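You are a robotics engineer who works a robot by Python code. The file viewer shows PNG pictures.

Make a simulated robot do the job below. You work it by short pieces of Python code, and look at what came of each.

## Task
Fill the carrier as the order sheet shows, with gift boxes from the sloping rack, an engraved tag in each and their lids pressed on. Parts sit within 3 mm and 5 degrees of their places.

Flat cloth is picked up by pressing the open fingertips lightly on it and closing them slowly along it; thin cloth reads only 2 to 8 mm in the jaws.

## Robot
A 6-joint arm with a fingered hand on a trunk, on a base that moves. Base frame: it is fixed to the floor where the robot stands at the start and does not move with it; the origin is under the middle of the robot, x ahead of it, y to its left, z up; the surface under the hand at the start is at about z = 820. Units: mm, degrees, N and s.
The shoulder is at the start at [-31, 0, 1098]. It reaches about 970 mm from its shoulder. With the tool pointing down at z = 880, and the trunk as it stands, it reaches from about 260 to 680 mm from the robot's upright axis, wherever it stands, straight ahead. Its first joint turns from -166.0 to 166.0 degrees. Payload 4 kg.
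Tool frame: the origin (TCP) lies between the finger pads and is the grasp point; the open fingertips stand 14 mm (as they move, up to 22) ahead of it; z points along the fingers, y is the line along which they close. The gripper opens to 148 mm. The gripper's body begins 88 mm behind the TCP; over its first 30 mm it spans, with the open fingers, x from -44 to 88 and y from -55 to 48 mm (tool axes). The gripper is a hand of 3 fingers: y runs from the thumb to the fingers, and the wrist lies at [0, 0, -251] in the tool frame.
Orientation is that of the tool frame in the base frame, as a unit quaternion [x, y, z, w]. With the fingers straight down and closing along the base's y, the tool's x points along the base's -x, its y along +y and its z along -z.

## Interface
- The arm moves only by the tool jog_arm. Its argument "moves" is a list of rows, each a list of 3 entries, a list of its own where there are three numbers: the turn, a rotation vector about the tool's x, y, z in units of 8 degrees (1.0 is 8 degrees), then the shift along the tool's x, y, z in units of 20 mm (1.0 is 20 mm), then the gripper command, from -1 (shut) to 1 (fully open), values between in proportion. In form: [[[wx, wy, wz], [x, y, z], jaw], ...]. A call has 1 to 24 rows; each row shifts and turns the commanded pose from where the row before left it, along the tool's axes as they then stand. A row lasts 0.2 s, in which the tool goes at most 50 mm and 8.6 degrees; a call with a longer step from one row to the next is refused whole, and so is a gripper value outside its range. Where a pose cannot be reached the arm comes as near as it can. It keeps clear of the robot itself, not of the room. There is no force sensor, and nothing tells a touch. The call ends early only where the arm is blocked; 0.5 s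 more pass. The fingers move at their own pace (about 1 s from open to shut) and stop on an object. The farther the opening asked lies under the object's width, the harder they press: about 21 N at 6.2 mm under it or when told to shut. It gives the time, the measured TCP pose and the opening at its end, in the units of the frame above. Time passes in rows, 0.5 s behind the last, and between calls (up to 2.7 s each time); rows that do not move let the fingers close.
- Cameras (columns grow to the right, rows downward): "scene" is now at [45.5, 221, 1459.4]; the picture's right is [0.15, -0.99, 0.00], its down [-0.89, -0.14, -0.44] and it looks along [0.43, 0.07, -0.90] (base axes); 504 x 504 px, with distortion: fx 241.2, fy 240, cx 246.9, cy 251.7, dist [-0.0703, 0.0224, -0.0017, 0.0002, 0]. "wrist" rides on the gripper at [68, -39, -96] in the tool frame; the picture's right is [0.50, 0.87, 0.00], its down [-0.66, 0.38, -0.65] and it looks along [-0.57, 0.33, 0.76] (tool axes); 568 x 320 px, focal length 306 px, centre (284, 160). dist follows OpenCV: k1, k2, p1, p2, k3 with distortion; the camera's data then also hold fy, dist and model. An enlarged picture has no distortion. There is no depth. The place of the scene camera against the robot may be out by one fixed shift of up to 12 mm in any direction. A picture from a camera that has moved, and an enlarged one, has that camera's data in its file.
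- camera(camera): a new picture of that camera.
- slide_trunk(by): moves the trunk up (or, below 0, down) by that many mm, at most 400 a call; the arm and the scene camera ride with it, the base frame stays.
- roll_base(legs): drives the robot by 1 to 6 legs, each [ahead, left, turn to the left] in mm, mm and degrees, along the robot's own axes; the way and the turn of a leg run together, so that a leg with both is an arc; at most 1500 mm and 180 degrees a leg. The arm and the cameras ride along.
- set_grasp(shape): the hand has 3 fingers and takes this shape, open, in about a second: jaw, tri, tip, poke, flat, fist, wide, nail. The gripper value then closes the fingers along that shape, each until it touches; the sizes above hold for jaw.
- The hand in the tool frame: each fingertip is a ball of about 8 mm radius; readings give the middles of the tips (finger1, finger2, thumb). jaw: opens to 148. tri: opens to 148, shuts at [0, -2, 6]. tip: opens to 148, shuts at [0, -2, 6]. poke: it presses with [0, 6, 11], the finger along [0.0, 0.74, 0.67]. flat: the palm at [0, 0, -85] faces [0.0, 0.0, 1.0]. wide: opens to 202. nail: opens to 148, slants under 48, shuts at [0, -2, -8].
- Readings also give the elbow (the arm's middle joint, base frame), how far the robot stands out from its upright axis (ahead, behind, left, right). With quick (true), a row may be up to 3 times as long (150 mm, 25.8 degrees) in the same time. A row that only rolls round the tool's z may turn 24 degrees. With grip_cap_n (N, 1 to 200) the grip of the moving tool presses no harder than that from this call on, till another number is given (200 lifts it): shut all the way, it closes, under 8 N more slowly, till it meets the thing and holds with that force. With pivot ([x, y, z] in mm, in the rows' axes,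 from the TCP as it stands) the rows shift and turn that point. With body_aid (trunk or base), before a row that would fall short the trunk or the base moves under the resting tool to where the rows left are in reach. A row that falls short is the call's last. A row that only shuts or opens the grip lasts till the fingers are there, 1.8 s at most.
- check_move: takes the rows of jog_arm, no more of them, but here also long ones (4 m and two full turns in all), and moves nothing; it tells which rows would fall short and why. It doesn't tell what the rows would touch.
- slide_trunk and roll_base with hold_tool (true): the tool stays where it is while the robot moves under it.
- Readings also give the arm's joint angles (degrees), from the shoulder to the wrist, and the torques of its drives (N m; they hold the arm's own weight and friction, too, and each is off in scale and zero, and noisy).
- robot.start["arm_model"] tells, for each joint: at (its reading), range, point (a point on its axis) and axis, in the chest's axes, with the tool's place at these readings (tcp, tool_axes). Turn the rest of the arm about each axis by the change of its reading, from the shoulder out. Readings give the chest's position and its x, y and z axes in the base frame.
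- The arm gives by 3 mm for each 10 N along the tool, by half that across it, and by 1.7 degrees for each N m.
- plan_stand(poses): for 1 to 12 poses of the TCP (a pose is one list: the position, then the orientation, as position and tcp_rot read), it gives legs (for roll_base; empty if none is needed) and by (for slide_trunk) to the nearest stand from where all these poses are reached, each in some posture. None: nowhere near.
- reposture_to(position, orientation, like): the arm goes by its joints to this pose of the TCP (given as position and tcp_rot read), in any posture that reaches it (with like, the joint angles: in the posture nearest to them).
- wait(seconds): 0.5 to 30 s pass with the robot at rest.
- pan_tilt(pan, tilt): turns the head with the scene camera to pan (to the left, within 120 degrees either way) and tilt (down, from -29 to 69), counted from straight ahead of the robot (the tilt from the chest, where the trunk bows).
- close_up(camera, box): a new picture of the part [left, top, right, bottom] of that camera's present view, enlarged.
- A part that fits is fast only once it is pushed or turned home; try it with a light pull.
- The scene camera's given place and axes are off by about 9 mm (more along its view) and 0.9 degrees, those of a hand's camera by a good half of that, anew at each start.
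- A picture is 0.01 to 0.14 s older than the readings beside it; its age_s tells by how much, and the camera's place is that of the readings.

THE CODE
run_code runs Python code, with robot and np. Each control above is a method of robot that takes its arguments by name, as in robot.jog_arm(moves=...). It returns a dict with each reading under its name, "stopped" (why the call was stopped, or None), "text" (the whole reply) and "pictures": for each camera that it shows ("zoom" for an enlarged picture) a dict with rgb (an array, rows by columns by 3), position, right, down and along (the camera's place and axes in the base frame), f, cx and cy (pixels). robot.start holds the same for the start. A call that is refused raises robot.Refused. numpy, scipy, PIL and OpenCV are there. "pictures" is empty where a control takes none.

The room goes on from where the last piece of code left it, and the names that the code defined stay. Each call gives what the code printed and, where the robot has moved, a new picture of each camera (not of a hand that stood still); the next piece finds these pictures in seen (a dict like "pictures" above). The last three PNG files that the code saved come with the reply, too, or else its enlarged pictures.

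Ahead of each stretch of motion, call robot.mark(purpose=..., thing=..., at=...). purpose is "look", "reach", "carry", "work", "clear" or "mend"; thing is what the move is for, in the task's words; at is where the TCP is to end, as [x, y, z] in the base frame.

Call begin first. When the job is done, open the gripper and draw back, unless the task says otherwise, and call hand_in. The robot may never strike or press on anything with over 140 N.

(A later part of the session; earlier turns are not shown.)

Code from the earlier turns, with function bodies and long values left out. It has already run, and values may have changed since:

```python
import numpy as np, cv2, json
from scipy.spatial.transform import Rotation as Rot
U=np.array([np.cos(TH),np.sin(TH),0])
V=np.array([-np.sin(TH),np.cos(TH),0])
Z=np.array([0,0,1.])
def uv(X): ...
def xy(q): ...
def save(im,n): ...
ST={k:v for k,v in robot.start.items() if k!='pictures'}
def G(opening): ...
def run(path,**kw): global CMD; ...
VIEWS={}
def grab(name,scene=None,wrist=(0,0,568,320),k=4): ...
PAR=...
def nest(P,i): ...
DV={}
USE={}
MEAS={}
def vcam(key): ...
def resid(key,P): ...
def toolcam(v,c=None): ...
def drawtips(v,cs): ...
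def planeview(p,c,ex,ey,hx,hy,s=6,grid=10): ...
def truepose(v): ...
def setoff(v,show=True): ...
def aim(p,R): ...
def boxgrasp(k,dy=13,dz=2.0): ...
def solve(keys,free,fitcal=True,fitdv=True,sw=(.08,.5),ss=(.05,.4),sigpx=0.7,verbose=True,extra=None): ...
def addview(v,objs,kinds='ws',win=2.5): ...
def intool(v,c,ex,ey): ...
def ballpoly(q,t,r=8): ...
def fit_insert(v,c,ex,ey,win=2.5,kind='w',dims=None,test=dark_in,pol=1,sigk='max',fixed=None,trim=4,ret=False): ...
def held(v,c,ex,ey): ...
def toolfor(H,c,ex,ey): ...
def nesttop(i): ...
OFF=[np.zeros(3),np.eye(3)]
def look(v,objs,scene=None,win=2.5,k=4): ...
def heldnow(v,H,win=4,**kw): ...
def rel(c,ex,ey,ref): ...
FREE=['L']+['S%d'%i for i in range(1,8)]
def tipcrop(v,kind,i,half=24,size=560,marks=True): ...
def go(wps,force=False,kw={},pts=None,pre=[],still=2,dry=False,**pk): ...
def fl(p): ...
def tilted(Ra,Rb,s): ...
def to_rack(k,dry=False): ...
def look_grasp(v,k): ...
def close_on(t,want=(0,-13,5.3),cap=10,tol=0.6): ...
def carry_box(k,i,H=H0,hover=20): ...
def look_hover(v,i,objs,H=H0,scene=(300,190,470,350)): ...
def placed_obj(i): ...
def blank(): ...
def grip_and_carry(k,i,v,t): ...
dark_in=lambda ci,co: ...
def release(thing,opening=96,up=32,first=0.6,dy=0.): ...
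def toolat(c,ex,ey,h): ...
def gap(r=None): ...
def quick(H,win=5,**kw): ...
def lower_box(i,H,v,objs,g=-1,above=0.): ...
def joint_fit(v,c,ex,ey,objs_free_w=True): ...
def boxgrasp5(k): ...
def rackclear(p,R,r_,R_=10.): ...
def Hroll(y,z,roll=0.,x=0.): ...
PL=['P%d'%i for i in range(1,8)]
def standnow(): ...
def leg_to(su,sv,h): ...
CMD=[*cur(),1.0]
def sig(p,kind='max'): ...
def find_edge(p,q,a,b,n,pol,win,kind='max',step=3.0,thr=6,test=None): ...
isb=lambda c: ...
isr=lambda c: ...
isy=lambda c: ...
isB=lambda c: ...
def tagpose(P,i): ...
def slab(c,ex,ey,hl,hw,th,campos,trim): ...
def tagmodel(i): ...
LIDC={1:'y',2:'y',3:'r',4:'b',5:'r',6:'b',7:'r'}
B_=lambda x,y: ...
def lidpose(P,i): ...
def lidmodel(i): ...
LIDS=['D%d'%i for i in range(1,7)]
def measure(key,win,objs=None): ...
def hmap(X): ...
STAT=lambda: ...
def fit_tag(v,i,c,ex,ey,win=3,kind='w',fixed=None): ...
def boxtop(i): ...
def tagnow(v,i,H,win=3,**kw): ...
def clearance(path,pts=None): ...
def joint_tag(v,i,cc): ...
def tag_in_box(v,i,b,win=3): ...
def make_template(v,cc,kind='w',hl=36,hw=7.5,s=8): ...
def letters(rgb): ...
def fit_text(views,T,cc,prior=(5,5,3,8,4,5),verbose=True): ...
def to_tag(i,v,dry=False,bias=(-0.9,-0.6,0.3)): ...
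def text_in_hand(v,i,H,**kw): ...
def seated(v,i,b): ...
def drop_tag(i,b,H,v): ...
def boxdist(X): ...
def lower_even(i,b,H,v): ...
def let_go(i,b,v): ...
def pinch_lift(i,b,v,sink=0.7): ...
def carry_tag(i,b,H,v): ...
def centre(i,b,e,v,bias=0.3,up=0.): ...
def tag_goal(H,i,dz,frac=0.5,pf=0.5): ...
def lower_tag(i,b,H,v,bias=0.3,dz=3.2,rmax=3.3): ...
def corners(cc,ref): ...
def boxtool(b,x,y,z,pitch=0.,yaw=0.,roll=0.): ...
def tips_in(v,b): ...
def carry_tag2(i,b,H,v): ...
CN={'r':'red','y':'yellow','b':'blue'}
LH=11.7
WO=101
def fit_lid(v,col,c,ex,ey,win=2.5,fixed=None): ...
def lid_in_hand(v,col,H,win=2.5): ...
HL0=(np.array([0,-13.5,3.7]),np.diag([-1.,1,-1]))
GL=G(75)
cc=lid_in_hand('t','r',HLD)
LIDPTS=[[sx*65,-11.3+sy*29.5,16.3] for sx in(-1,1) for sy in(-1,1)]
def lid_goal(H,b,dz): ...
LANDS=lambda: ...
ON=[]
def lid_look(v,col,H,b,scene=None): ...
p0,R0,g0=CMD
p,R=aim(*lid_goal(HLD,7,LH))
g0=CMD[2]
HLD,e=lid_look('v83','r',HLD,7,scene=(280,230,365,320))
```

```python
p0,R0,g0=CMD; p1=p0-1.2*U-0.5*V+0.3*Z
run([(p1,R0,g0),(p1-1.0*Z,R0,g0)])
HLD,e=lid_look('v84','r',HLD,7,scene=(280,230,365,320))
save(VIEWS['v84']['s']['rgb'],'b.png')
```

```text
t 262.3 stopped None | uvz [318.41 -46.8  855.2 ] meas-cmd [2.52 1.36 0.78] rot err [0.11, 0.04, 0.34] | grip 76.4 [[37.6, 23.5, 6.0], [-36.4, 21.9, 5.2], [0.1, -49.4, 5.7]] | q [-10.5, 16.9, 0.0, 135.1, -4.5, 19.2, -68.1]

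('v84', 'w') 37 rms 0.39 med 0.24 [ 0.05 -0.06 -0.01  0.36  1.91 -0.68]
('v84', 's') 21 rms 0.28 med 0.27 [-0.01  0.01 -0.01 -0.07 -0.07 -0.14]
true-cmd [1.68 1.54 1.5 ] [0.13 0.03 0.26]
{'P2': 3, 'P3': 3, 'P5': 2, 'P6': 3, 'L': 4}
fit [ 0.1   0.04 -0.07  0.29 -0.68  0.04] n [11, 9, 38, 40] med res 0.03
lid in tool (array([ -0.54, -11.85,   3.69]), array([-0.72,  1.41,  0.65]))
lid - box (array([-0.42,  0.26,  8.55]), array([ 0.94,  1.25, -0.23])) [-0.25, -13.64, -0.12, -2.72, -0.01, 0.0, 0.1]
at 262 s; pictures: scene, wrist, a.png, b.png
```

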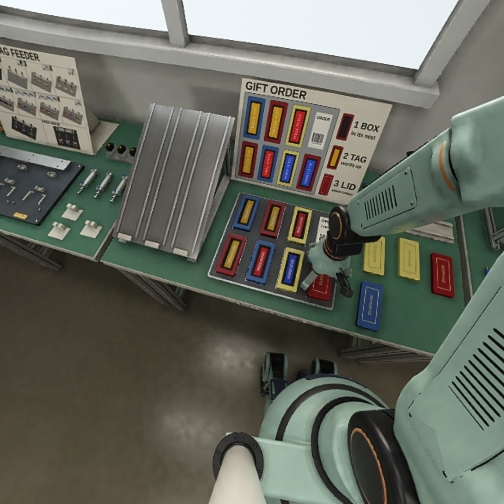

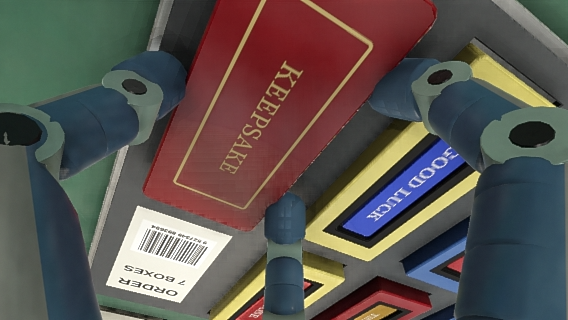

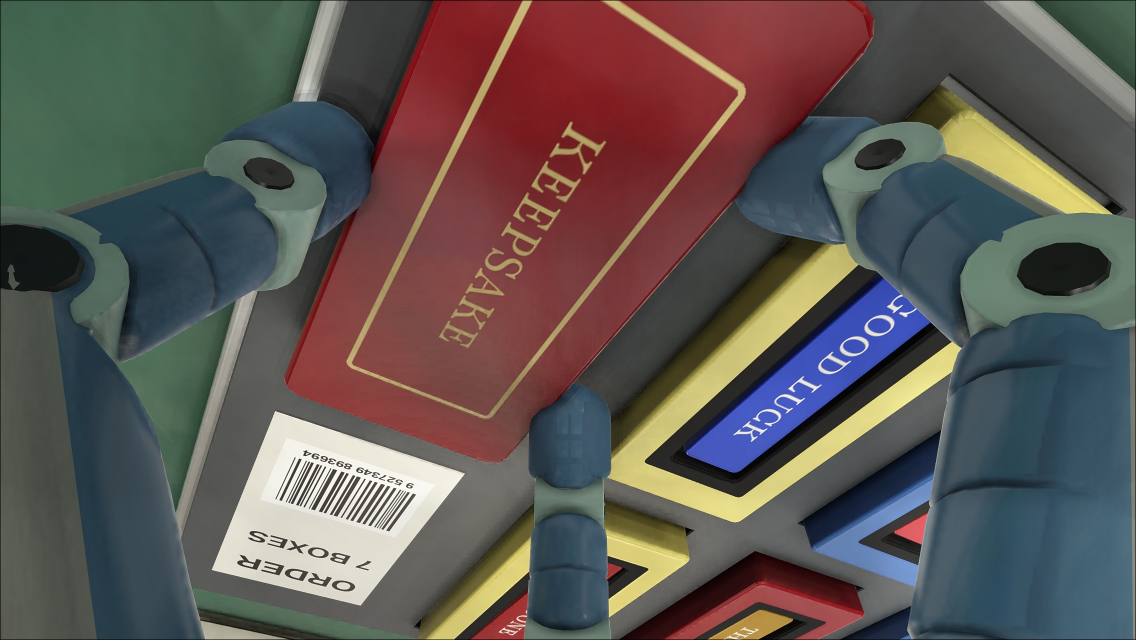

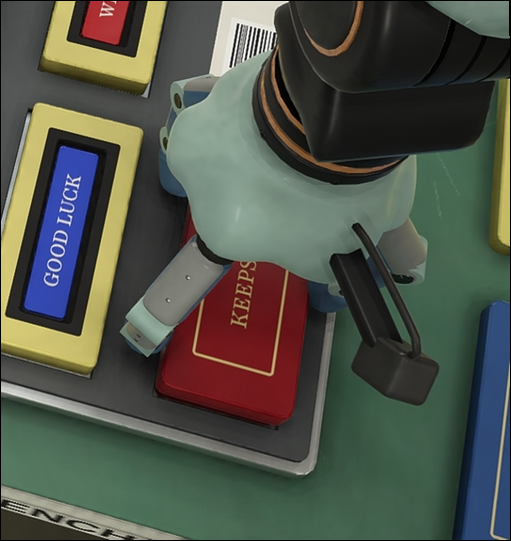

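```python
p0,R0,g0=CMD; p1=p0+0.3*U-0.2*V
robot.mark(purpose='work',thing='red lid',at=fl(p1-7.5*Z))
run([(p1-d*Z,R0,g0) for d in (2,4,6,7.5)])
HLD,e=lid_look('v85','r',HLD,7,scene=(280,230,365,320))
save(VIEWS['v85']['s']['rgb'],'b.png')
```

```text
t 263.4 stopped None | uvz [317.3  -46.64 850.  ] meas-cmd [1.11 1.72 3.08] rot err [-0.0, 0.06, 0.46] | grip 76.2 [[37.8, 23.7, 4.9], [-36.4, 21.9, 5.2], [0.1, -49.4, 5.7]] | q [-10.4, 17.9, 0.0, 135.1, -5.1, 18.1, -67.7]

('v85', 'w') 35 rms 0.37 med 0.29 [ 0.01 -0.01  0.02  0.37  0.09 -0.36]
('v85', 's') 21 rms 0.28 med 0.27 [-0.    0.01 -0.01 -0.07 -0.08 -0.14]
true-cmd [1.48 0.88 2.49] [0.01 0.01 0.31]
{'P2': 2, 'P3': 3, 'P5': 2, 'P6': 3, 'L': 4}
fit [-0.1   0.28  1.01 -0.55 -0.97 -0.03] n [10, 9, 38, 37] med res 0.03
lid in tool (array([ -0.47, -11.59,   2.67]), array([-0.16,  0.45,  0.68]))
lid - box (array([-0.38, -0.35,  3.08]), array([ 0.26,  0.27, -0.2 ])) [0.04, -11.43, -0.19, -2.18, 0.09, 0.09, 0.02]
at 263 s; pictures: scene, wrist, a.png, b.png
```

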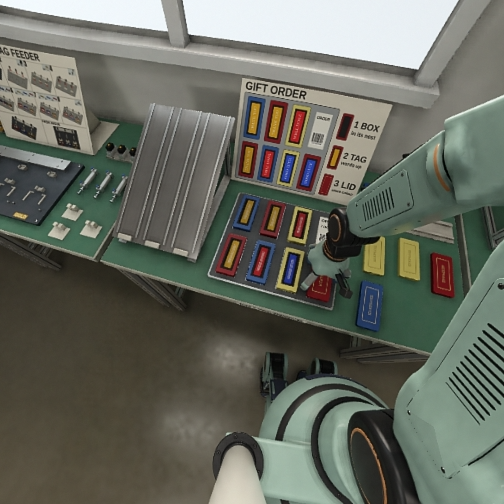

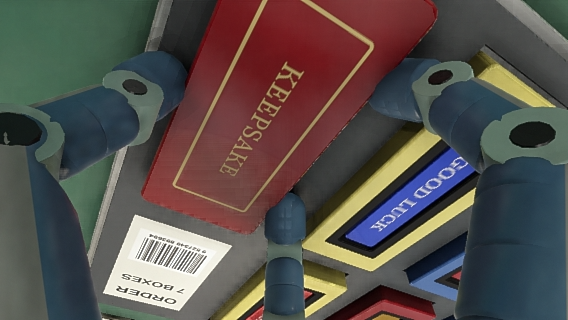

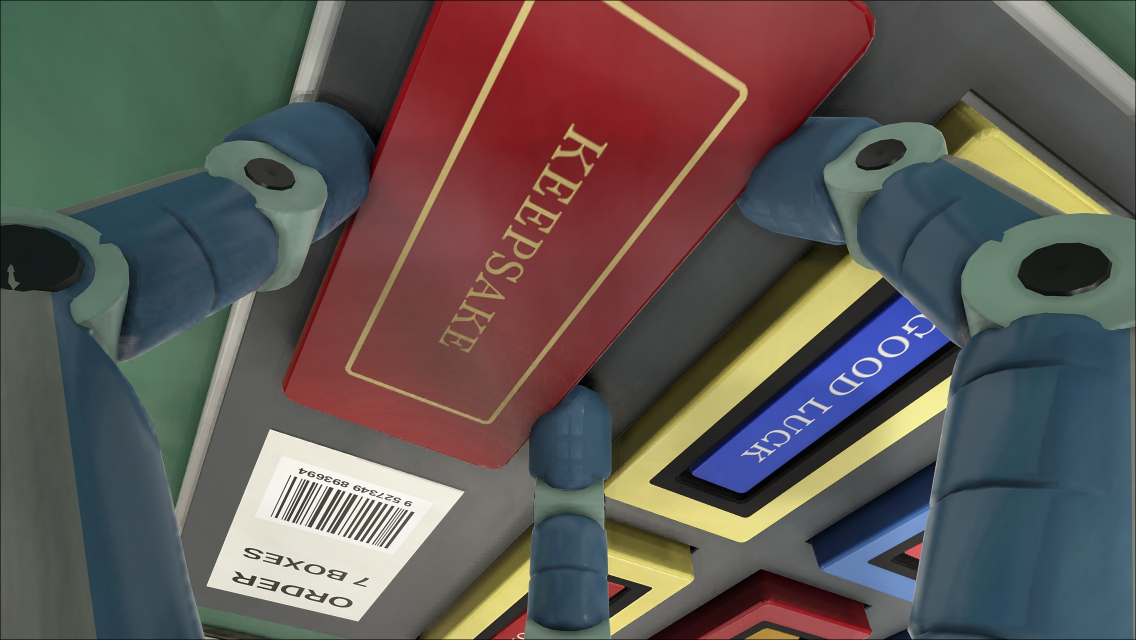

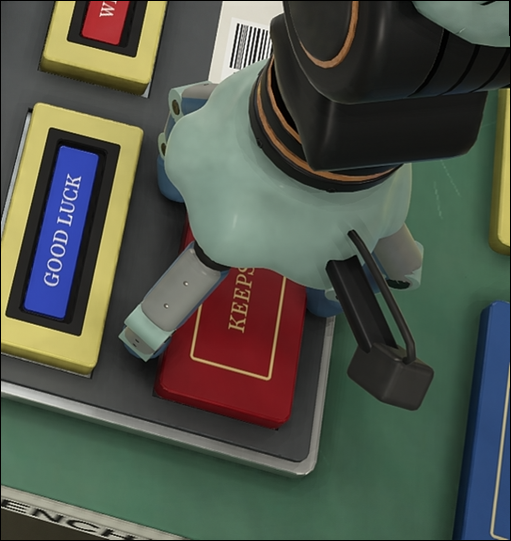

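```python
OFF[0]=xy([1.4,0.9,0.8])
WP=36
pc,Rp=aim(*boxtool(7,0,2,3.1+15))
p0,R0,g0=CMD
robot.mark(purpose='work',thing='red lid',at=fl(pc-8*Z))
path=[(p0+1.5*Z,R0,G(97)),(p0+4*Z,R0,G(98)),(p0+13*Z,R0,G(98)),(p0+18.5*Z,R0,G(92))]
pa=path[-1][0]; pb=pc+3.5*Z
path+=[(pa+(pb-pa)*s,tilted(R0,Rp,s),G(w)) for s,w in((.4,68),(.8,46),(1,WP))]
path+=[(pc+d*Z,Rp,G(WP)) for d in (1,-2,-5,-8)]
run(path); print(ST['joint torques'])
ks=look('v86',[o for o in LANDS() if o!='P7'],scene=(280,230,365,320))
c,ex,ey=boxtop(7); cc=fit_lid('v86','r',c+2.5*Z,ex,ey); print('lid - box',rel(*cc,boxtop(7))); tips_in('v86',7)
save(cv2.resize(VIEWS['v86']['w']['rgb'],None,fx=.5,fy=.5),'a.png'); save(VIEWS['v86']['s']['rgb'],'b.png')
```

```text
t 266.1 stopped None | uvz [317.78 -57.23 857.2 ] meas-cmd [0.6  0.38 4.26] rot err [-0.33, 0.07, 0.36] | grip 32.9 [[12.7, 7.0, 1.8], [-11.5, 7.0, 1.6], [-0.1, -17.0, 2.0]] | q [-9.1, 16.4, 0.0, 135.1, -5.2, 20.0, -68.4]
[-1.03, -8.67, -0.28, -1.52, 0.26, -0.3, 0.09]

('v86', 'w') 39 rms 0.57 med 0.41 [-0.02  0.01  0.03  0.6  -0.34  0.23]
('v86', 's') 22 rms 0.28 med 0.28 [-0.01  0.01 -0.01 -0.07 -0.07 -0.18]
true-cmd [ 1.22 -0.22  5.07] [-0.38  0.13  0.2 ]
fit [-0.3  -0.32  0.25  0.09  0.1   0.04] n [9, 11, 12, 19] med res 0.03
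lid - box (array([-0.3 , -0.32,  2.75]), array([0.09, 0.1 , 0.04]))
tcp [-0.17  0.88 14.37] tips [[-12.9, 7.9, 12.5], [11.3, 7.8, 12.7], [-0.1, -16.1, 12.5]]
at 266 s; pictures: scene, wrist, a.png, b.png
```

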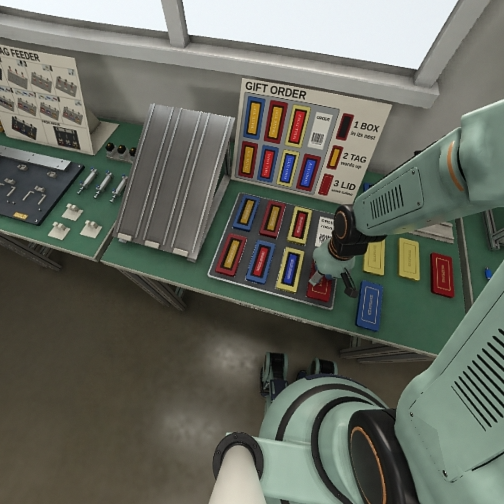

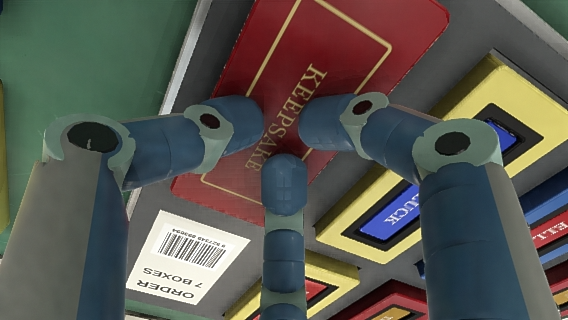

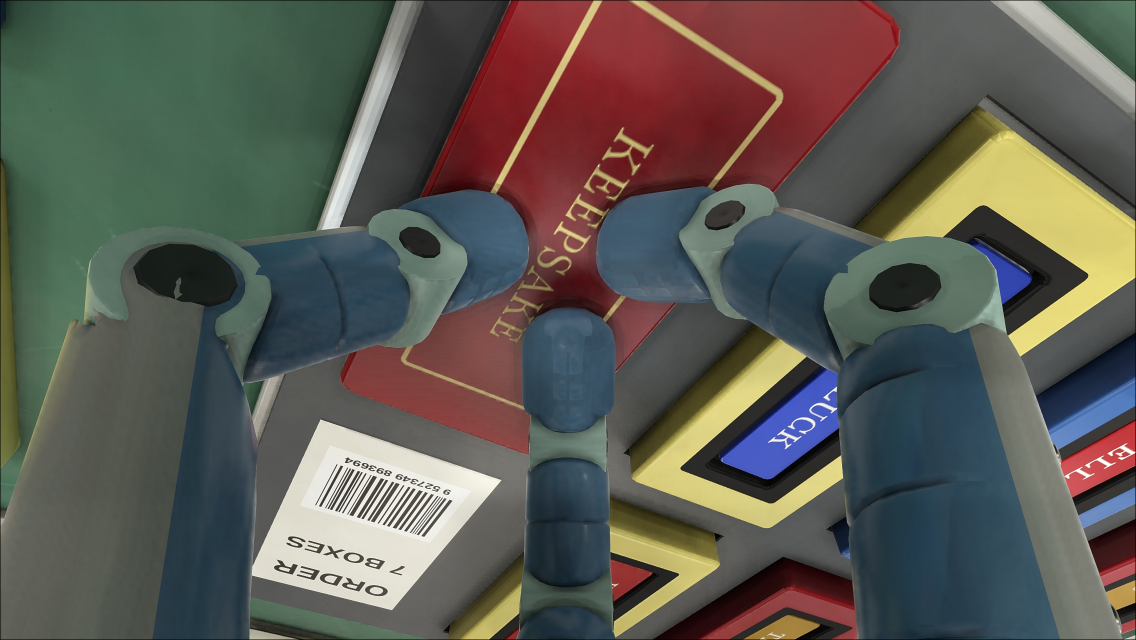

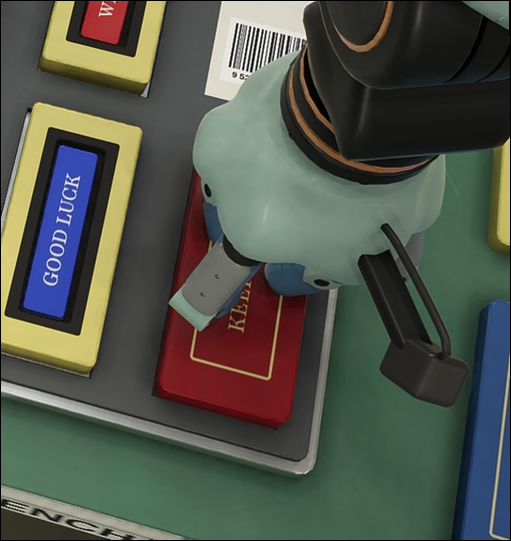

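```python
p0,R0,g0=CMD
run([(p0+1*Z,R0,-1),(p0,R0,-1),(p0-2*Z,R0,-1),(p0-4*Z,R0,-1)],grip_cap_n=200); print(ST['joint torques'])
ks=look('v87',[o for o in LANDS() if o!='P7'],scene=(280,230,365,320))
c,ex,ey=boxtop(7); cc=fit_lid('v87','r',c+2.5*Z,ex,ey); print('lid - box',rel(*cc,boxtop(7))); tips_in('v87',7)
save(cv2.resize(VIEWS['v87']['w']['rgb'],None,fx=.5,fy=.5),'a.png'); save(VIEWS['v87']['s']['rgb'],'b.png')
```

```text
t 267.6 stopped None | uvz [318.25 -57.07 860.4 ] meas-cmd [ 1.07  0.54 11.46] rot err [-0.12, -0.08, 0.35] | grip 4.5 [[7.0, 3.6, 4.1], [-5.8, 3.8, 4.5], [0.3, -6.9, 4.7]] | q [-9.1, 16.0, 0.0, 135.1, -4.5, 20.3, -69.0]
[-0.11, -2.23, -0.02, 0.99, 0.28, -0.33, 0.03]

('v87', 'w') 40 rms 0.47 med 0.26 [ 0.13  0.01  0.04  0.53 -0.76  1.44]
('v87', 's') 22 rms 0.28 med 0.29 [-0.    0.01 -0.02 -0.08 -0.1  -0.18]
true-cmd [ 1.29  1.06 10.54] [-0.14 -0.05  0.26]
fit [-0.19  0.01  0.01 -0.16  0.12  0.09] n [6, 10, 11, 21] med res 0.03
lid - box (array([-0.19,  0.01,  2.51]), array([-0.16,  0.12,  0.09]))
tcp [-0.11  2.16 15.84] tips [[-7.1, 5.8, 11.7], [5.7, 5.9, 11.3], [-0.4, -4.8, 11.2]]
at 268 s; pictures: scene, wrist, a.png, b.png
```

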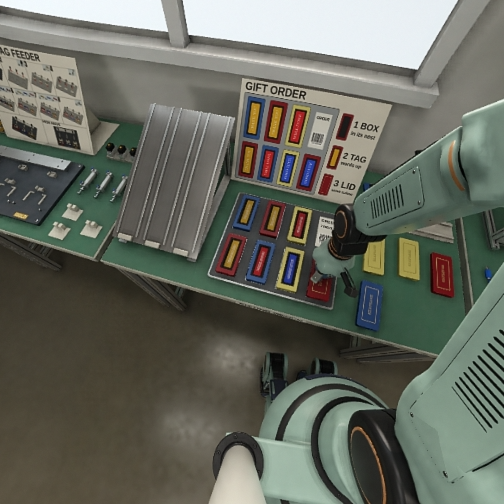

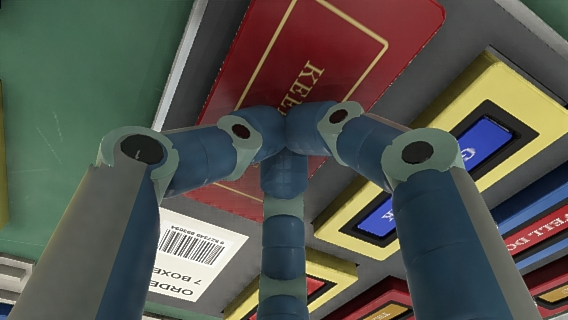

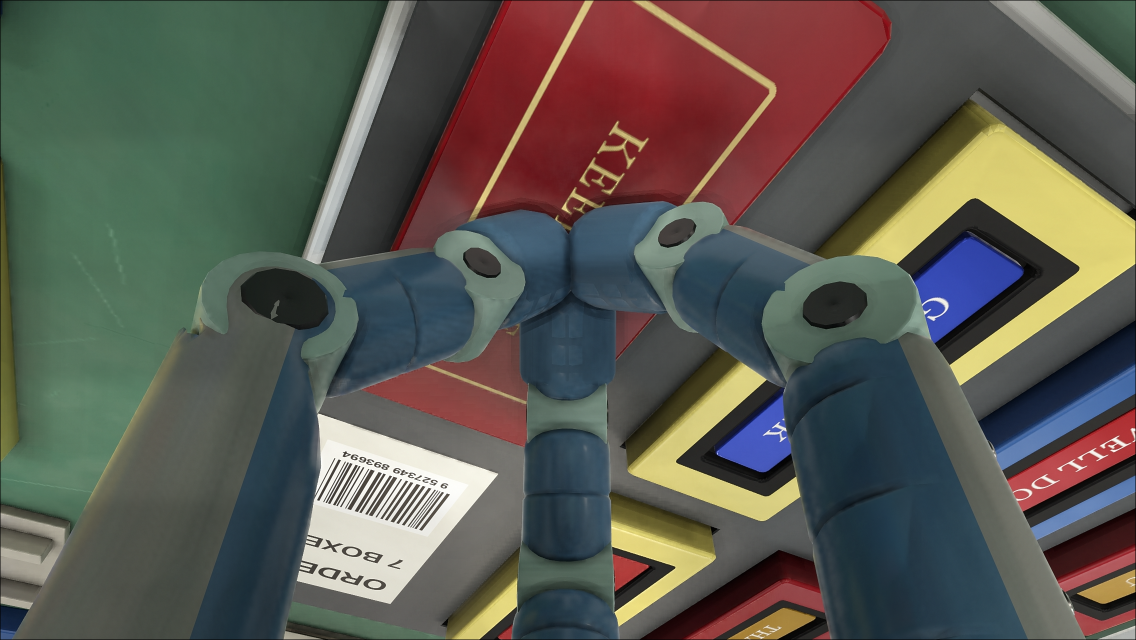

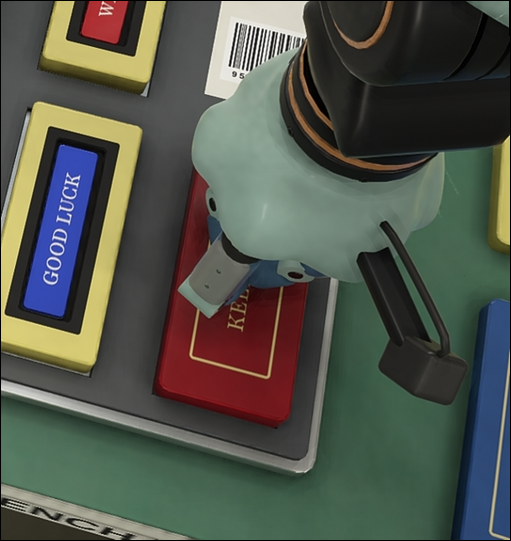

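```python
p0,R0,g0=CMD
run([(p0-2.5*Z,R0,-1),(p0-5*Z,R0,-1),(p0-7.5*Z,R0,-1)]); print(ST['joint torques'])
ks=look('v88',[o for o in LANDS() if o!='P7'],scene=(280,230,365,320))
c,ex,ey=boxtop(7); cc=fit_lid('v88','r',c+2.5*Z,ex,ey); print('lid - box',rel(*cc,boxtop(7))); tips_in('v88',7)
save(cv2.resize(VIEWS['v88']['w']['rgb'],None,fx=.5,fy=.5),'a.png')
save(np.hstack([VIEWS[k]['s']['rgb'][250:480,100:380] for k in('v85','v86','v87','v88')]),'b.png')
```

```text
t 268.5 stopped None | uvz [319.17 -58.12 860.2 ] meas-cmd [ 1.99 -0.5  18.76] rot err [-0.25, -0.17, 0.35] | grip 2.8 [[5.0, 4.1, 4.1], [-5.2, 4.1, 3.8], [0.1, -5.3, 4.1]] | q [-9.1, 16.2, 0.0, 135.0, -4.9, 20.0, -68.6]
[-0.83, 5.12, -0.24, 3.29, 0.33, -0.64, 0.09]

('v88', 'w') 39 rms 0.49 med 0.27 [ 0.01 -0.04  0.09  0.85  0.92 -0.59]
('v88', 's') 22 rms 0.29 med 0.28 [-0.   -0.   -0.01 -0.13 -0.1  -0.18]
true-cmd [ 1.63  0.2  18.23] [-0.19 -0.21  0.26]
fit [-0.06  0.13 -0.13 -0.09  0.13  0.12] n [1, 10, 11, 21] med res 0.02
lid - box (array([-0.06,  0.13,  2.37]), array([-0.09,  0.13,  0.12]))
tcp [ 0.23  1.3  16.03] tips [[-4.7, 5.4, 11.9], [5.5, 5.4, 12.2], [0.1, -4.0, 11.9]]
at 269 s; pictures: scene, wrist, a.png, b.png
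```

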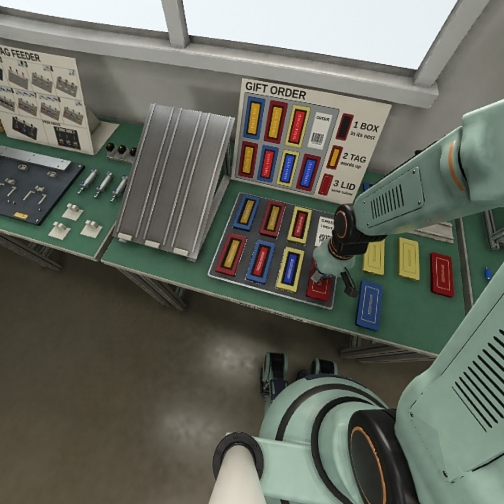

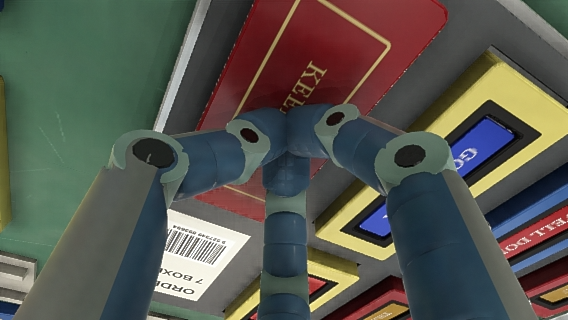

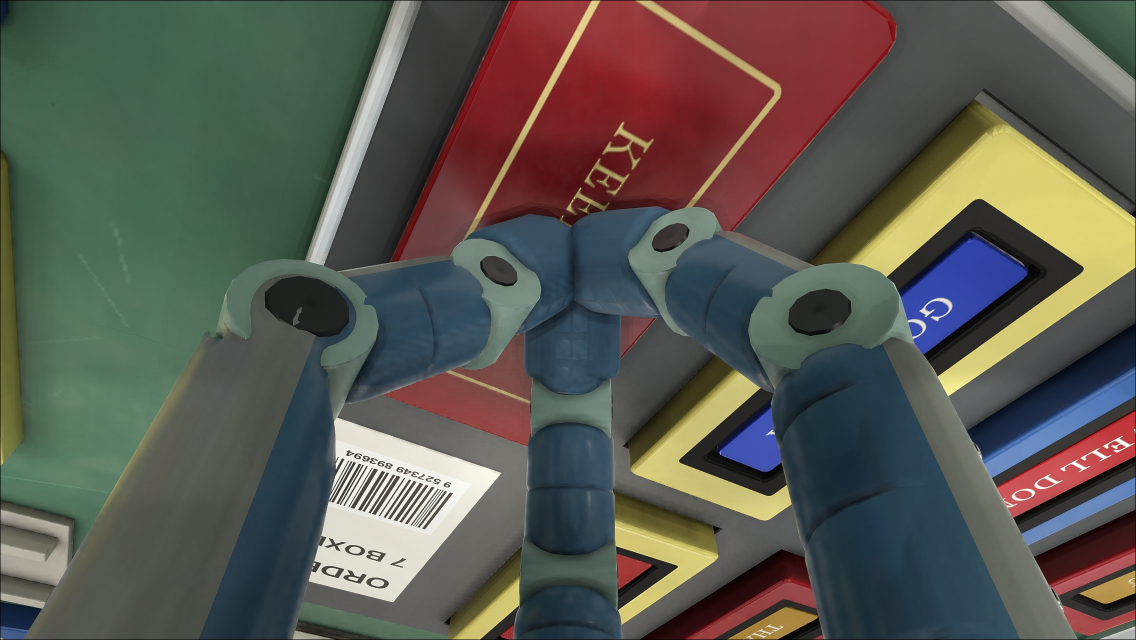

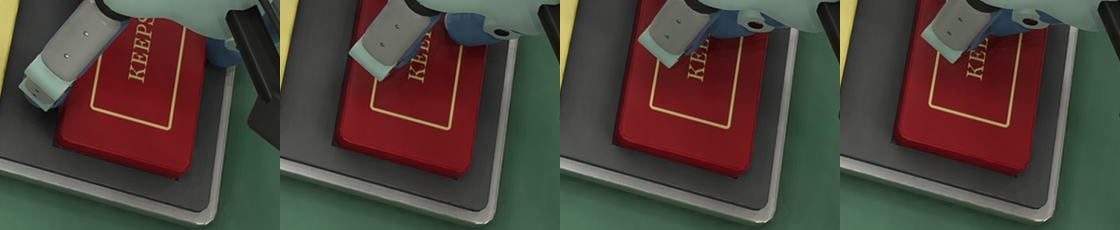

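```python
OFF[0]=xy([1.3,0.8,0.8]); OFF[1]=Rot.from_rotvec(np.radians(xy([-0.1,0.05,0.28]))).as_matrix()
c,ex,ey=boxtop(7); pg,Rg=aim(*toolat(c+2.6*Z,ex,ey,(0,-13,3.7)))
robot.mark(purpose='work',thing='red lid (light pull)',at=fl(pg))
p0,R0,g0=CMD; pa=np.array([*p0[:2],pc[2]+3.5]); pb=pg+15.5*Z
path=[(p0+9*Z,R0,-1),(p0+18*Z,R0,-1),(pa,R0,G(10))]+[(pa+(pb-pa)*s,Rg,G(w)) for s,w in((.3,40),(.65,70),(1,95))]+[(pg+10*Z,Rg,G(99)),(pg+4*Z,Rg,G(99)),(pg,Rg,G(99)),(pg,Rg,G(99))]
run(path); print(ST['joint torques'])
ks=look('v89',[o for o in LANDS() if o!='P7'],scene=(280,230,365,320))
cc=fit_lid('v89','r',c+2.5*Z,ex,ey); print('lid - box',rel(*cc,boxtop(7)),intool('v89',*cc))
save(cv2.resize(VIEWS['v89']['w']['rgb'],None,fx=.5,fy=.5),'a.png')
```

```text
t 270.8 stopped None | uvz [318.12 -44.81 849.3 ] meas-cmd [0.79 1.71 0.16] rot err [-0.31, 0.2, 0.2] | grip 100.8 [[49.6, 28.7, 5.8], [-50.0, 29.0, 6.5], [0.2, -57.5, 6.4]] | q [-10.8, 17.9, 0.0, 134.5, -5.2, 19.1, -66.6]
[-0.08, -14.01, -0.06, -2.71, 0.12, 0.04, 0.04]

('v89', 'w') 35 rms 0.40 med 0.29 [ 0.02 -0.04  0.09 -0.29  0.13 -0.51]
('v89', 's') 21 rms 0.27 med 0.24 [-0.01  0.   -0.01 -0.09 -0.05 -0.14]
true-cmd [0.85 1.14 1.17] [-0.21  0.29  0.24]
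fit [-0.43 -0.27  0.59  0.06  0.1   0.11] n [9, 7, 39, 41] med res 0.03
lid - box (array([-0.43, -0.27,  3.09]), array([0.06, 0.1 , 0.11])) (array([ -0.04, -13.6 ,   3.61]), array([-0.17, -0.14, -0.15]))
at 271 s; pictures: scene, wrist, a.png
```

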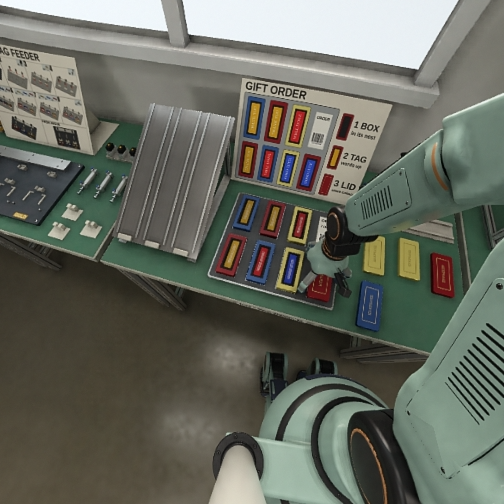

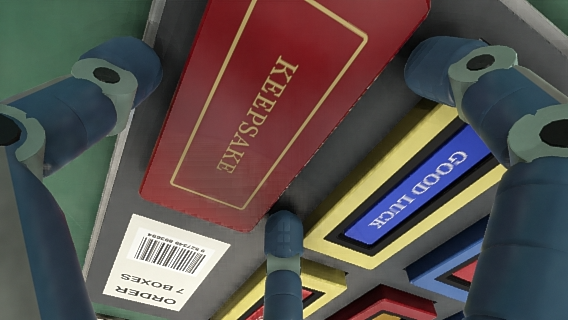

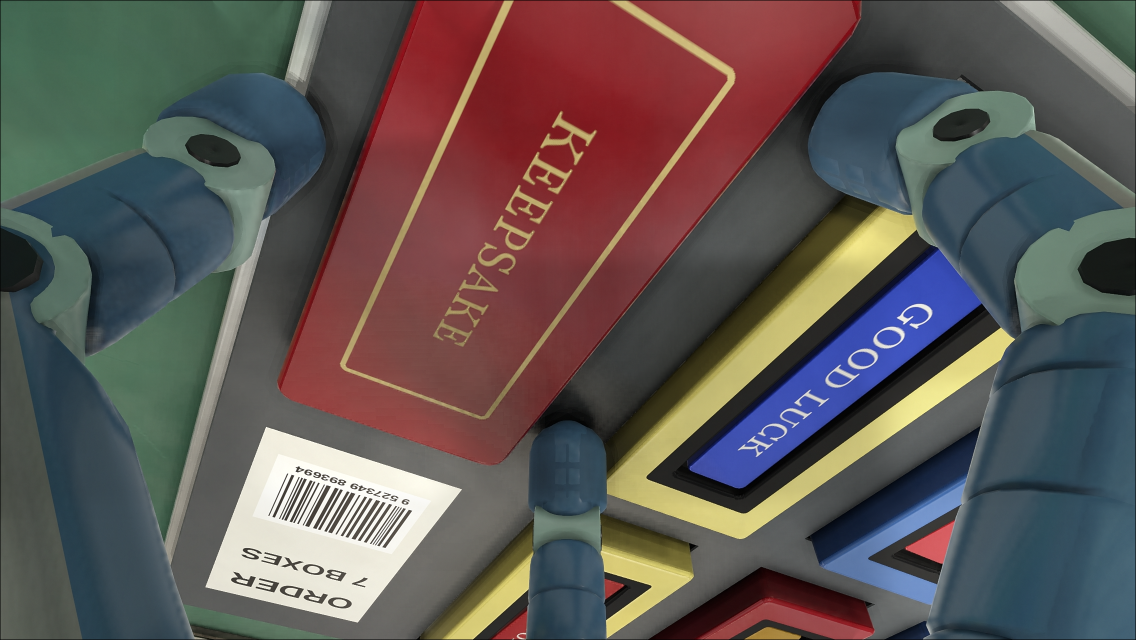

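```python
p0,R0,g0=CMD; p1=p0-0.3*Z-0.9*V; PH=p1.copy()
run([(p1,R0,G(90)),(p1,R0,GL),(p1,R0,GL),(p1,R0,GL),(p1+3*Z,R0,GL),(p1+6*Z,R0,GL),(p1+8.5*Z,R0,GL)],grip_cap_n=8); print(gap(),ST['joint torques'])
HLD,e=lid_look('v90','r',HLD,7,scene=(280,230,365,320))
save(cv2.resize(np.hstack([VIEWS[k]['s']['rgb'][280:470,120:360] for k in('v89','v90','v83','v82')]),None,fx=1.6,fy=1.6,interpolation=cv2.INTER_CUBIC),'b.png')
```

```text
t 274.3 stopped None | uvz [319.29 -45.72 857.8 ] meas-cmd [1.96 1.7  0.46] rot err [-0.31, 0.2, 0.2] | grip 75.0 [[36.4, 21.1, 5.6], [-34.1, 21.8, 5.8], [-0.5, -48.4, 6.2]] | q [-10.7, 16.7, 0.0, 134.5, -4.8, 20.3, -67.1]
69.85 [-0.18, -13.4, -0.04, -3.27, 0.05, 0.01, 0.05]

('v90', 'w') 38 rms 0.37 med 0.26 [ 0.   -0.04  0.12  0.23 -0.11 -0.7 ]
('v90', 's') 21 rms 0.27 med 0.26 [-0.01  0.   -0.01 -0.09 -0.07 -0.13]
true-cmd [1.26 1.49 0.68] [-0.18  0.29  0.27]
{'P2': 3, 'P3': 3, 'P5': 2, 'P6': 3, 'L': 4}
fit [-1.06 -0.52 -1.07 -0.66 -1.51  0.87] n [7, 7, 37, 38] med res 0.03
lid in tool (array([  0.6 , -12.1 ,   3.74]), array([ 0.51, -1.06, -0.19]))
lid - box (array([-0.66,  0.69, 10.66]), array([-0.59, -0.82,  0.18])) [-0.18, -13.4, -0.04, -3.27, 0.05, 0.01, 0.05]
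at 274 s; pictures: scene, wrist, a.png, b.png
```

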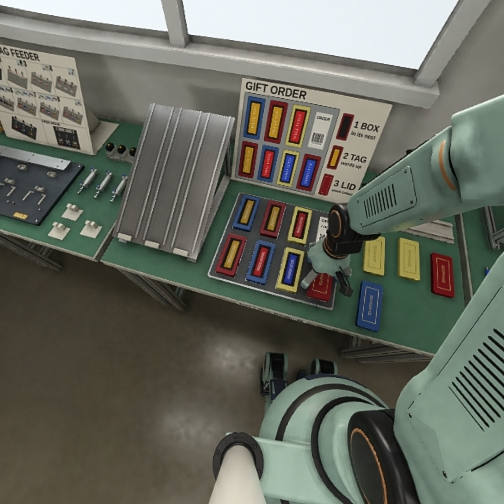

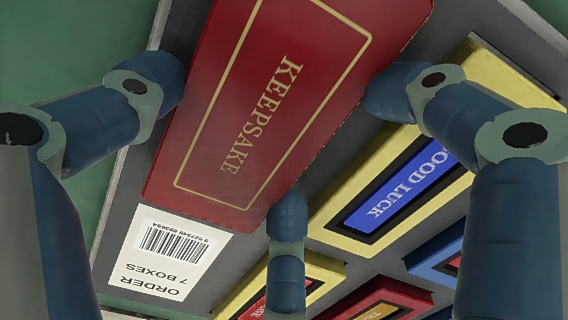

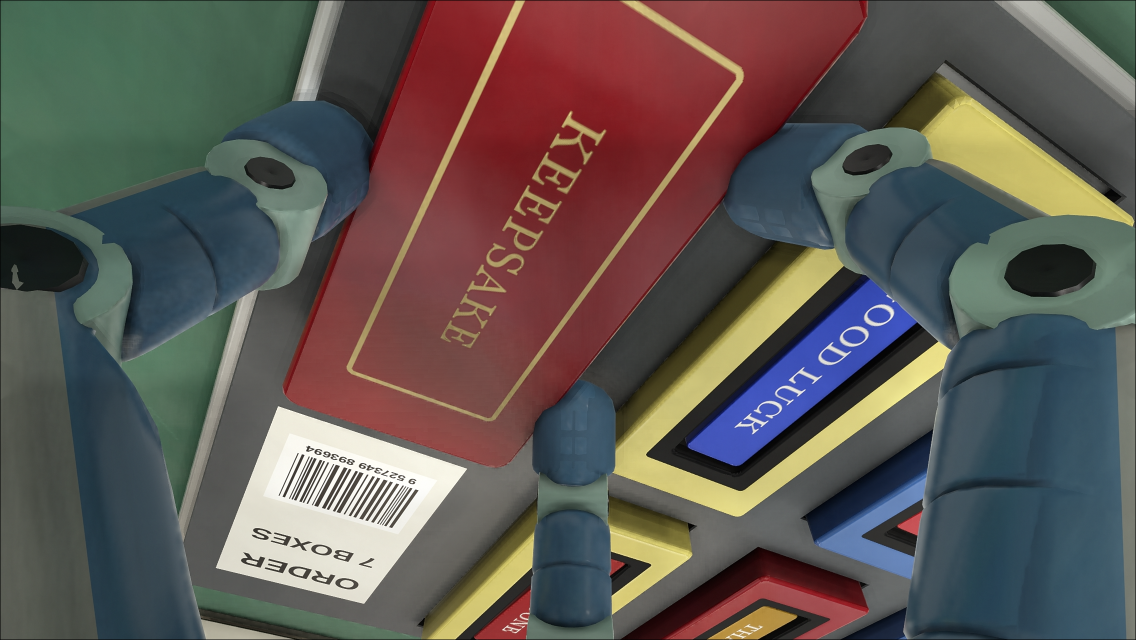

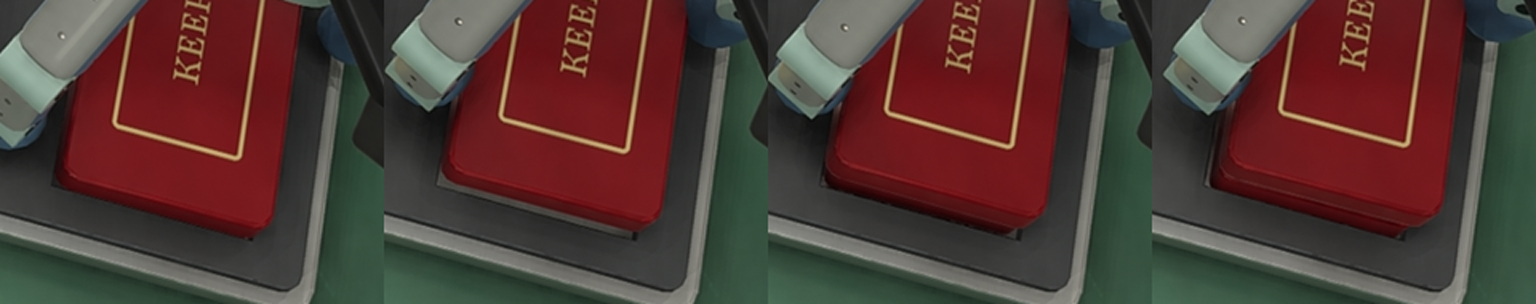

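```python
p0,R0,g0=CMD
robot.mark(purpose='carry',thing='closed red gift box',at=fl(p0-8.3*Z))
run([(p0-d*Z,R0,g0) for d in (3,6,8.0,8.5)])
HLD,e=lid_look('v91','r',HLD,7,scene=(280,230,365,320))
print('lid vs nest',rel(truepose('v91')[0]+truepose('v91')[1]@HLD[0],*boxtop(7)[1:],nest(PAR,7)))
```

```text
t 275.6 stopped None | uvz [320.4  -45.88 849.7 ] meas-cmd [3.07 1.54 0.86] rot err [-0.31, 0.2, 0.33] | grip 77.2 [[38.1, 22.6, 5.8], [-35.6, 23.0, 5.7], [-0.5, -48.4, 6.2]] | q [-10.7, 18.0, 0.0, 134.5, -5.1, 19.1, -67.0]

('v91', 'w') 35 rms 0.37 med 0.28 [ 0.02  0.    0.03  0.56 -0.57 -0.25]
('v91', 's') 21 rms 0.27 med 0.24 [-0.01  0.   -0.01 -0.08 -0.05 -0.14]
true-cmd [1.25 1.47 1.24] [-0.17  0.3   0.27]
{'P2': 2, 'P3': 3, 'P5': 2, 'P6': 3, 'L': 4}
fit [ 0.36  0.48  0.52  0.39  0.92 -0.37] n [10, 8, 38, 36] med res 0.03
lid in tool (array([  0.24, -11.62,   3.22]), array([ 0.12, -0.14,  0.18]))
lid - box (array([-0.31,  1.16,  3.23]), array([-0.19,  0.11, -0.19])) [-0.21, -13.94, -0.21, -2.9, -0.03, -0.07, 0.13]
lid vs nest (array([ 0.55,  0.76, 13.78]), array([ 0.  ,  0.  , -0.13]))
at 276 s; pictures: scene, wrist, a.png
```

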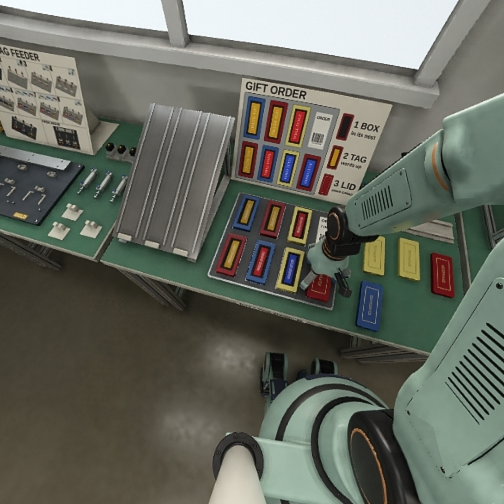

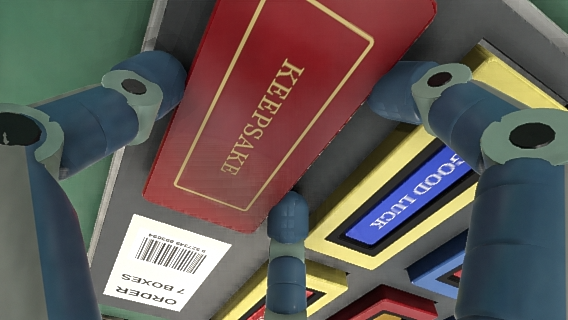

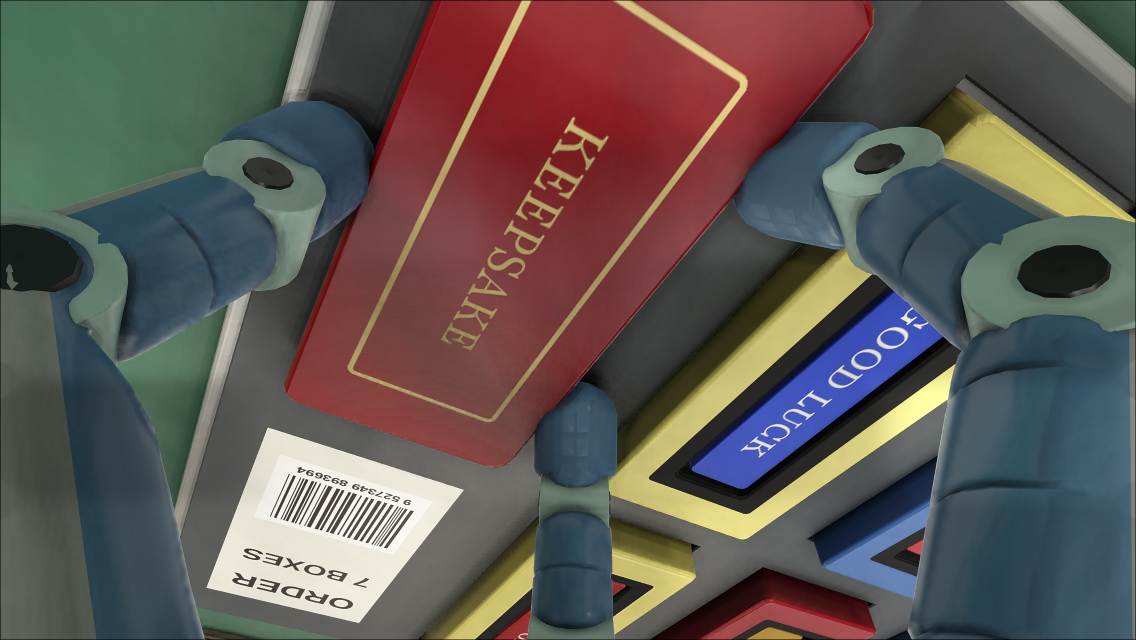

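```python
PL.remove('P7'); DONE={7:'r'}
def lid_objs(): return LIDS+['L']+PL
def to_lid(i,v,pre,bias=(-1.7,-0.7,-0.2),flip=False,dry=False,ztrav=880):
    c,ex,ey=lidpose(PAR,i)
    if flip: ex,ey=-ex,-ey
    p,R=toolat(c,ex,ey,(0,-13,3.9)); p0,R0,g0=pre[-1] if pre else CMD
    mk=dict(purpose='reach',thing=CN[LIDC[i]]+' lid',at=fl(p)); p=p+xy(bias)
    q0,q=uv(p0),uv(p); f=np.clip(40/np.linalg.norm((q-q0)[:2]),0,.35)
    a=p0+(p-p0)*f; a[2]=ztrav; b=p+(p0-p)*f; b[2]=ztrav-6
    path=go([(a,tilted(R0,R,.15),max(g0,G(30)),35),(b,R,G(WO),45),(p+18*Z,R,G(WO),28),(p+6*Z,R,G(WO),12),(p,R,G(WO),5)],blend=20,still=2,dry=True,pre=pre)
    if dry: return path
    return path,mk
def at_lid(i,v,flip=False):
    look(v,lid_objs()); c,ex,ey=lidpose(PAR,i)
    if flip: ex,ey=-ex,-ey
    cc=fit_lid(v,LIDC[i],c,ex,ey,fixed=[5,5,.3,.3,.3,5]); t=intool(v,*cc); print('lid in tool',t,ST['joint torques'])
    save(cv2.resize(VIEWS[v]['w']['rgb'],None,fx=.4,fy=.4),'a.png'); return t
p0,R0,g0=CMD
pre=[(p0+0.5*Z,R0,G(97)),(p0+2*Z,R0,G(99)),(p0+10*Z,R0,G(99)),(p0+22*Z,R0,G(99))]
path,mk=to_lid(1,'v92',pre)
robot.mark(purpose='clear',thing='closed red gift box',at=fl(pre[-1][0]))
# the marks cannot change inside one call, so the short release goes first
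run(path[:4]); robot.mark(**mk); run(path[4:])
t=at_lid(1,'v92')
```

```text
rows 13 clear [-11, -10, -2, 9, 13, 18, 16, 25, 17, 3, -7, -13, -15]
t 277.5 stopped None | uvz [319.67 -46.16 872.  ] meas-cmd [2.34 1.25 1.16] rot err [-0.31, 0.2, 0.2] | grip 98.0 [[49.7, 28.9, 6.7], [-48.6, 29.1, 6.7], [0.4, -58.4, 6.6]] | q [-10.8, 14.4, 0.0, 134.5, -4.4, 22.6, -67.5]
t 279.8 stopped None | uvz [ 443.25 -196.14  834.6 ] meas-cmd [ 2.73 -0.31  1.05] rot err [0.04, 0.23, 0.13] | grip 98.9 [[49.9, 29.3, 6.4], [-48.6, 29.1, 6.7], [0.4, -58.4, 6.6]] | q [12.7, 29.2, 0.0, 113.6, 4.0, 28.8, -99.2]

('v92', 'w') 19 rms 0.23 med 0.15 [-0.03  0.02 -0.07 -0.32 -0.    0.95]
true-cmd [2.25 0.32 0.58] [0.01 0.22 0.15]
fit [-0.03 -0.02  0.11  0.07  0.11  0.01] n [14, 7, 44, 40] med res 0.02
lid in tool (array([  0.6 , -12.63,   4.17]), array([-0.06, -0.1 ,  0.14])) [1.19, -17.29, -0.29, -3.17, 0.08, 0.0, 0.02]
at 280 s; pictures: scene, wrist, a.png
```

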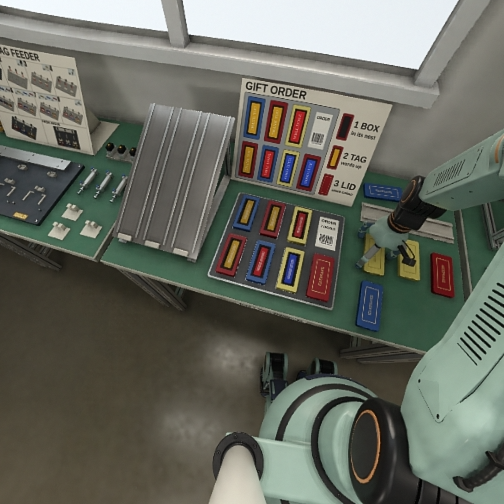

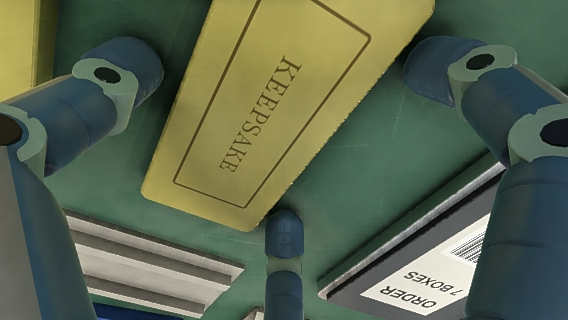

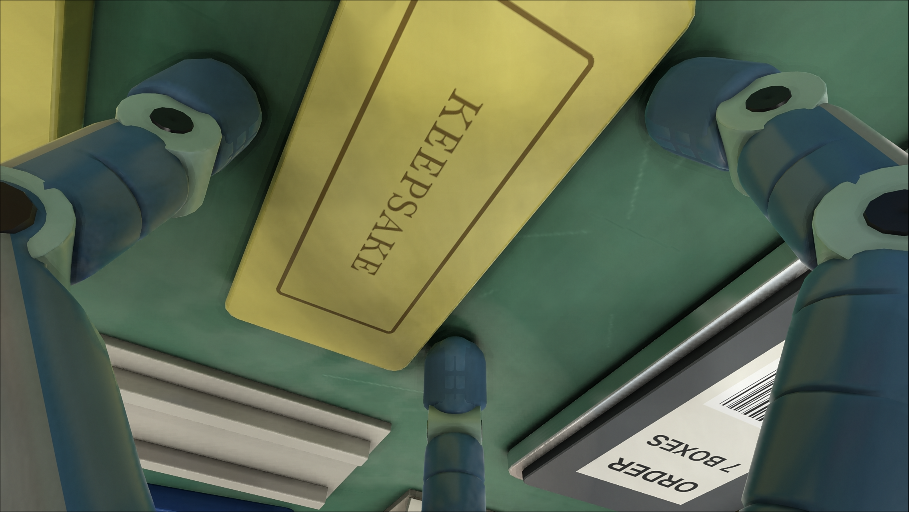

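```python
def grip_lid(i,t,want=3.65):
    p0,R0,g0=CMD; p1=p0-np.clip(t[0][2]-want,-1,2)*Z
    run([(p1,R0,G(90)),(p1,R0,GL),(p1,R0,GL),(p1,R0,GL)],grip_cap_n=8); print('gap',gap())
    grab('t',k=3); DV[('t','w')]=np.zeros(6); cc=lid_in_hand('t',LIDC[i],(np.array([t[0][0],-11.5,3.8]),HL0[1]))
    assert 69<gap()<74.5
    if 'D%d'%i in LIDS: LIDS.remove('D%d'%i)
    H=held('t',*cc); return (H[0]+[0,0,0.5],H[1])
def carry_lid(i,b,H,v,bias=(-1.3,-1.1,-0.8),via=[],ztrav=878,scene=None):
    p,R=lid_goal(H,b,LH+2.6); p0,R0,g0=CMD
    robot.mark(purpose='carry',thing=CN[LIDC[i]]+' lid',at=fl(lid_goal(H,b,3.1)[0])); p=p+xy(bias)
    q0,q=uv(p0),uv(p); f=np.clip(40/np.linalg.norm((q-q0)[:2]),0,.35)
    a=p0+(p-p0)*f; a[2]=ztrav; last=via[-1][0] if via else p0; bb=p+(last-p)*np.clip(25/np.linalg.norm((last-p)[:2]),0,.4); bb[2]=ztrav
    go([(p0+14*Z,R0,g0,10)]+(via or [(a,tilted(R0,R,.15),g0,30)])+[(bb,R,g0,40),(p+6*Z,R,g0,16),(p,R,g0,5)],blend=16,pts=LIDPTS,still=2); print('gap',gap())
    return lid_look(v,LIDC[i],H,b,scene=scene)
HLD=grip_lid(1,t)
HLD,e=carry_lid(1,6,HLD,'v93')
```

```text
t 282.3 stopped None | uvz [ 443.15 -196.11  834.5 ] meas-cmd [ 2.64 -0.28  1.47] rot err [0.02, 0.11, 0.13] | grip 73.6 [[34.2, 23.2, 4.7], [-36.2, 23.5, 4.1], [0.0, -47.1, 6.4]] | q [12.7, 29.2, 0.0, 113.7, 4.0, 28.7, -99.1]
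gap 70.45
fit [ 0.18  1.28 -0.1  -0.08 -0.07  0.06] n [14, 8, 44, 41] med res 0.02
lid in tool (array([  0.42, -10.22,   3.9 ]), array([ 0.08, -0.07, -0.06]))
rows 13 clear [-12, -5, 11, 25, 15, 15, 15, 15, 15, 11, 5, 1, 0]
t 285.8 stopped None | uvz [319.62  37.64 862.5 ] meas-cmd [1.43 1.52 0.95] rot err [-0.06, 0.05, 0.32] | grip 73.3 [[37.2, 23.9, 6.2], [-37.3, 23.8, 6.7], [-0.9, -45.0, 6.2]] | q [-22.8, 19.4, 0.0, 128.1, -7.9, 24.7, -52.8]
gap 68.85

('v93', 'w') 39 rms 0.27 med 0.20 [-0.08 -0.07 -0.    0.78  0.31 -0.32]
true-cmd [1.1  1.62 0.69] [-0.09  0.18  0.26]
{'P1': 3, 'P2': 3, 'P3': 4, 'P4': 2, 'P5': 3, 'L': 1}
fit [-0.06  2.62 -1.81 -2.77 -2.08  0.1 ] n [14, 8, 44, 42] med res 0.03
lid in tool (array([ 0.48, -7.61,  6.21]), array([ 2.85, -2.15, -0.15]))
lid - box (array([-0.24,  3.13, 12.39]), array([-2.86, -1.9 ,  0.36])) [-0.6, -14.72, -0.1, -3.67, 0.11, 0.05, 0.03]
at 286 s; pictures: scene, wrist, a.png
```

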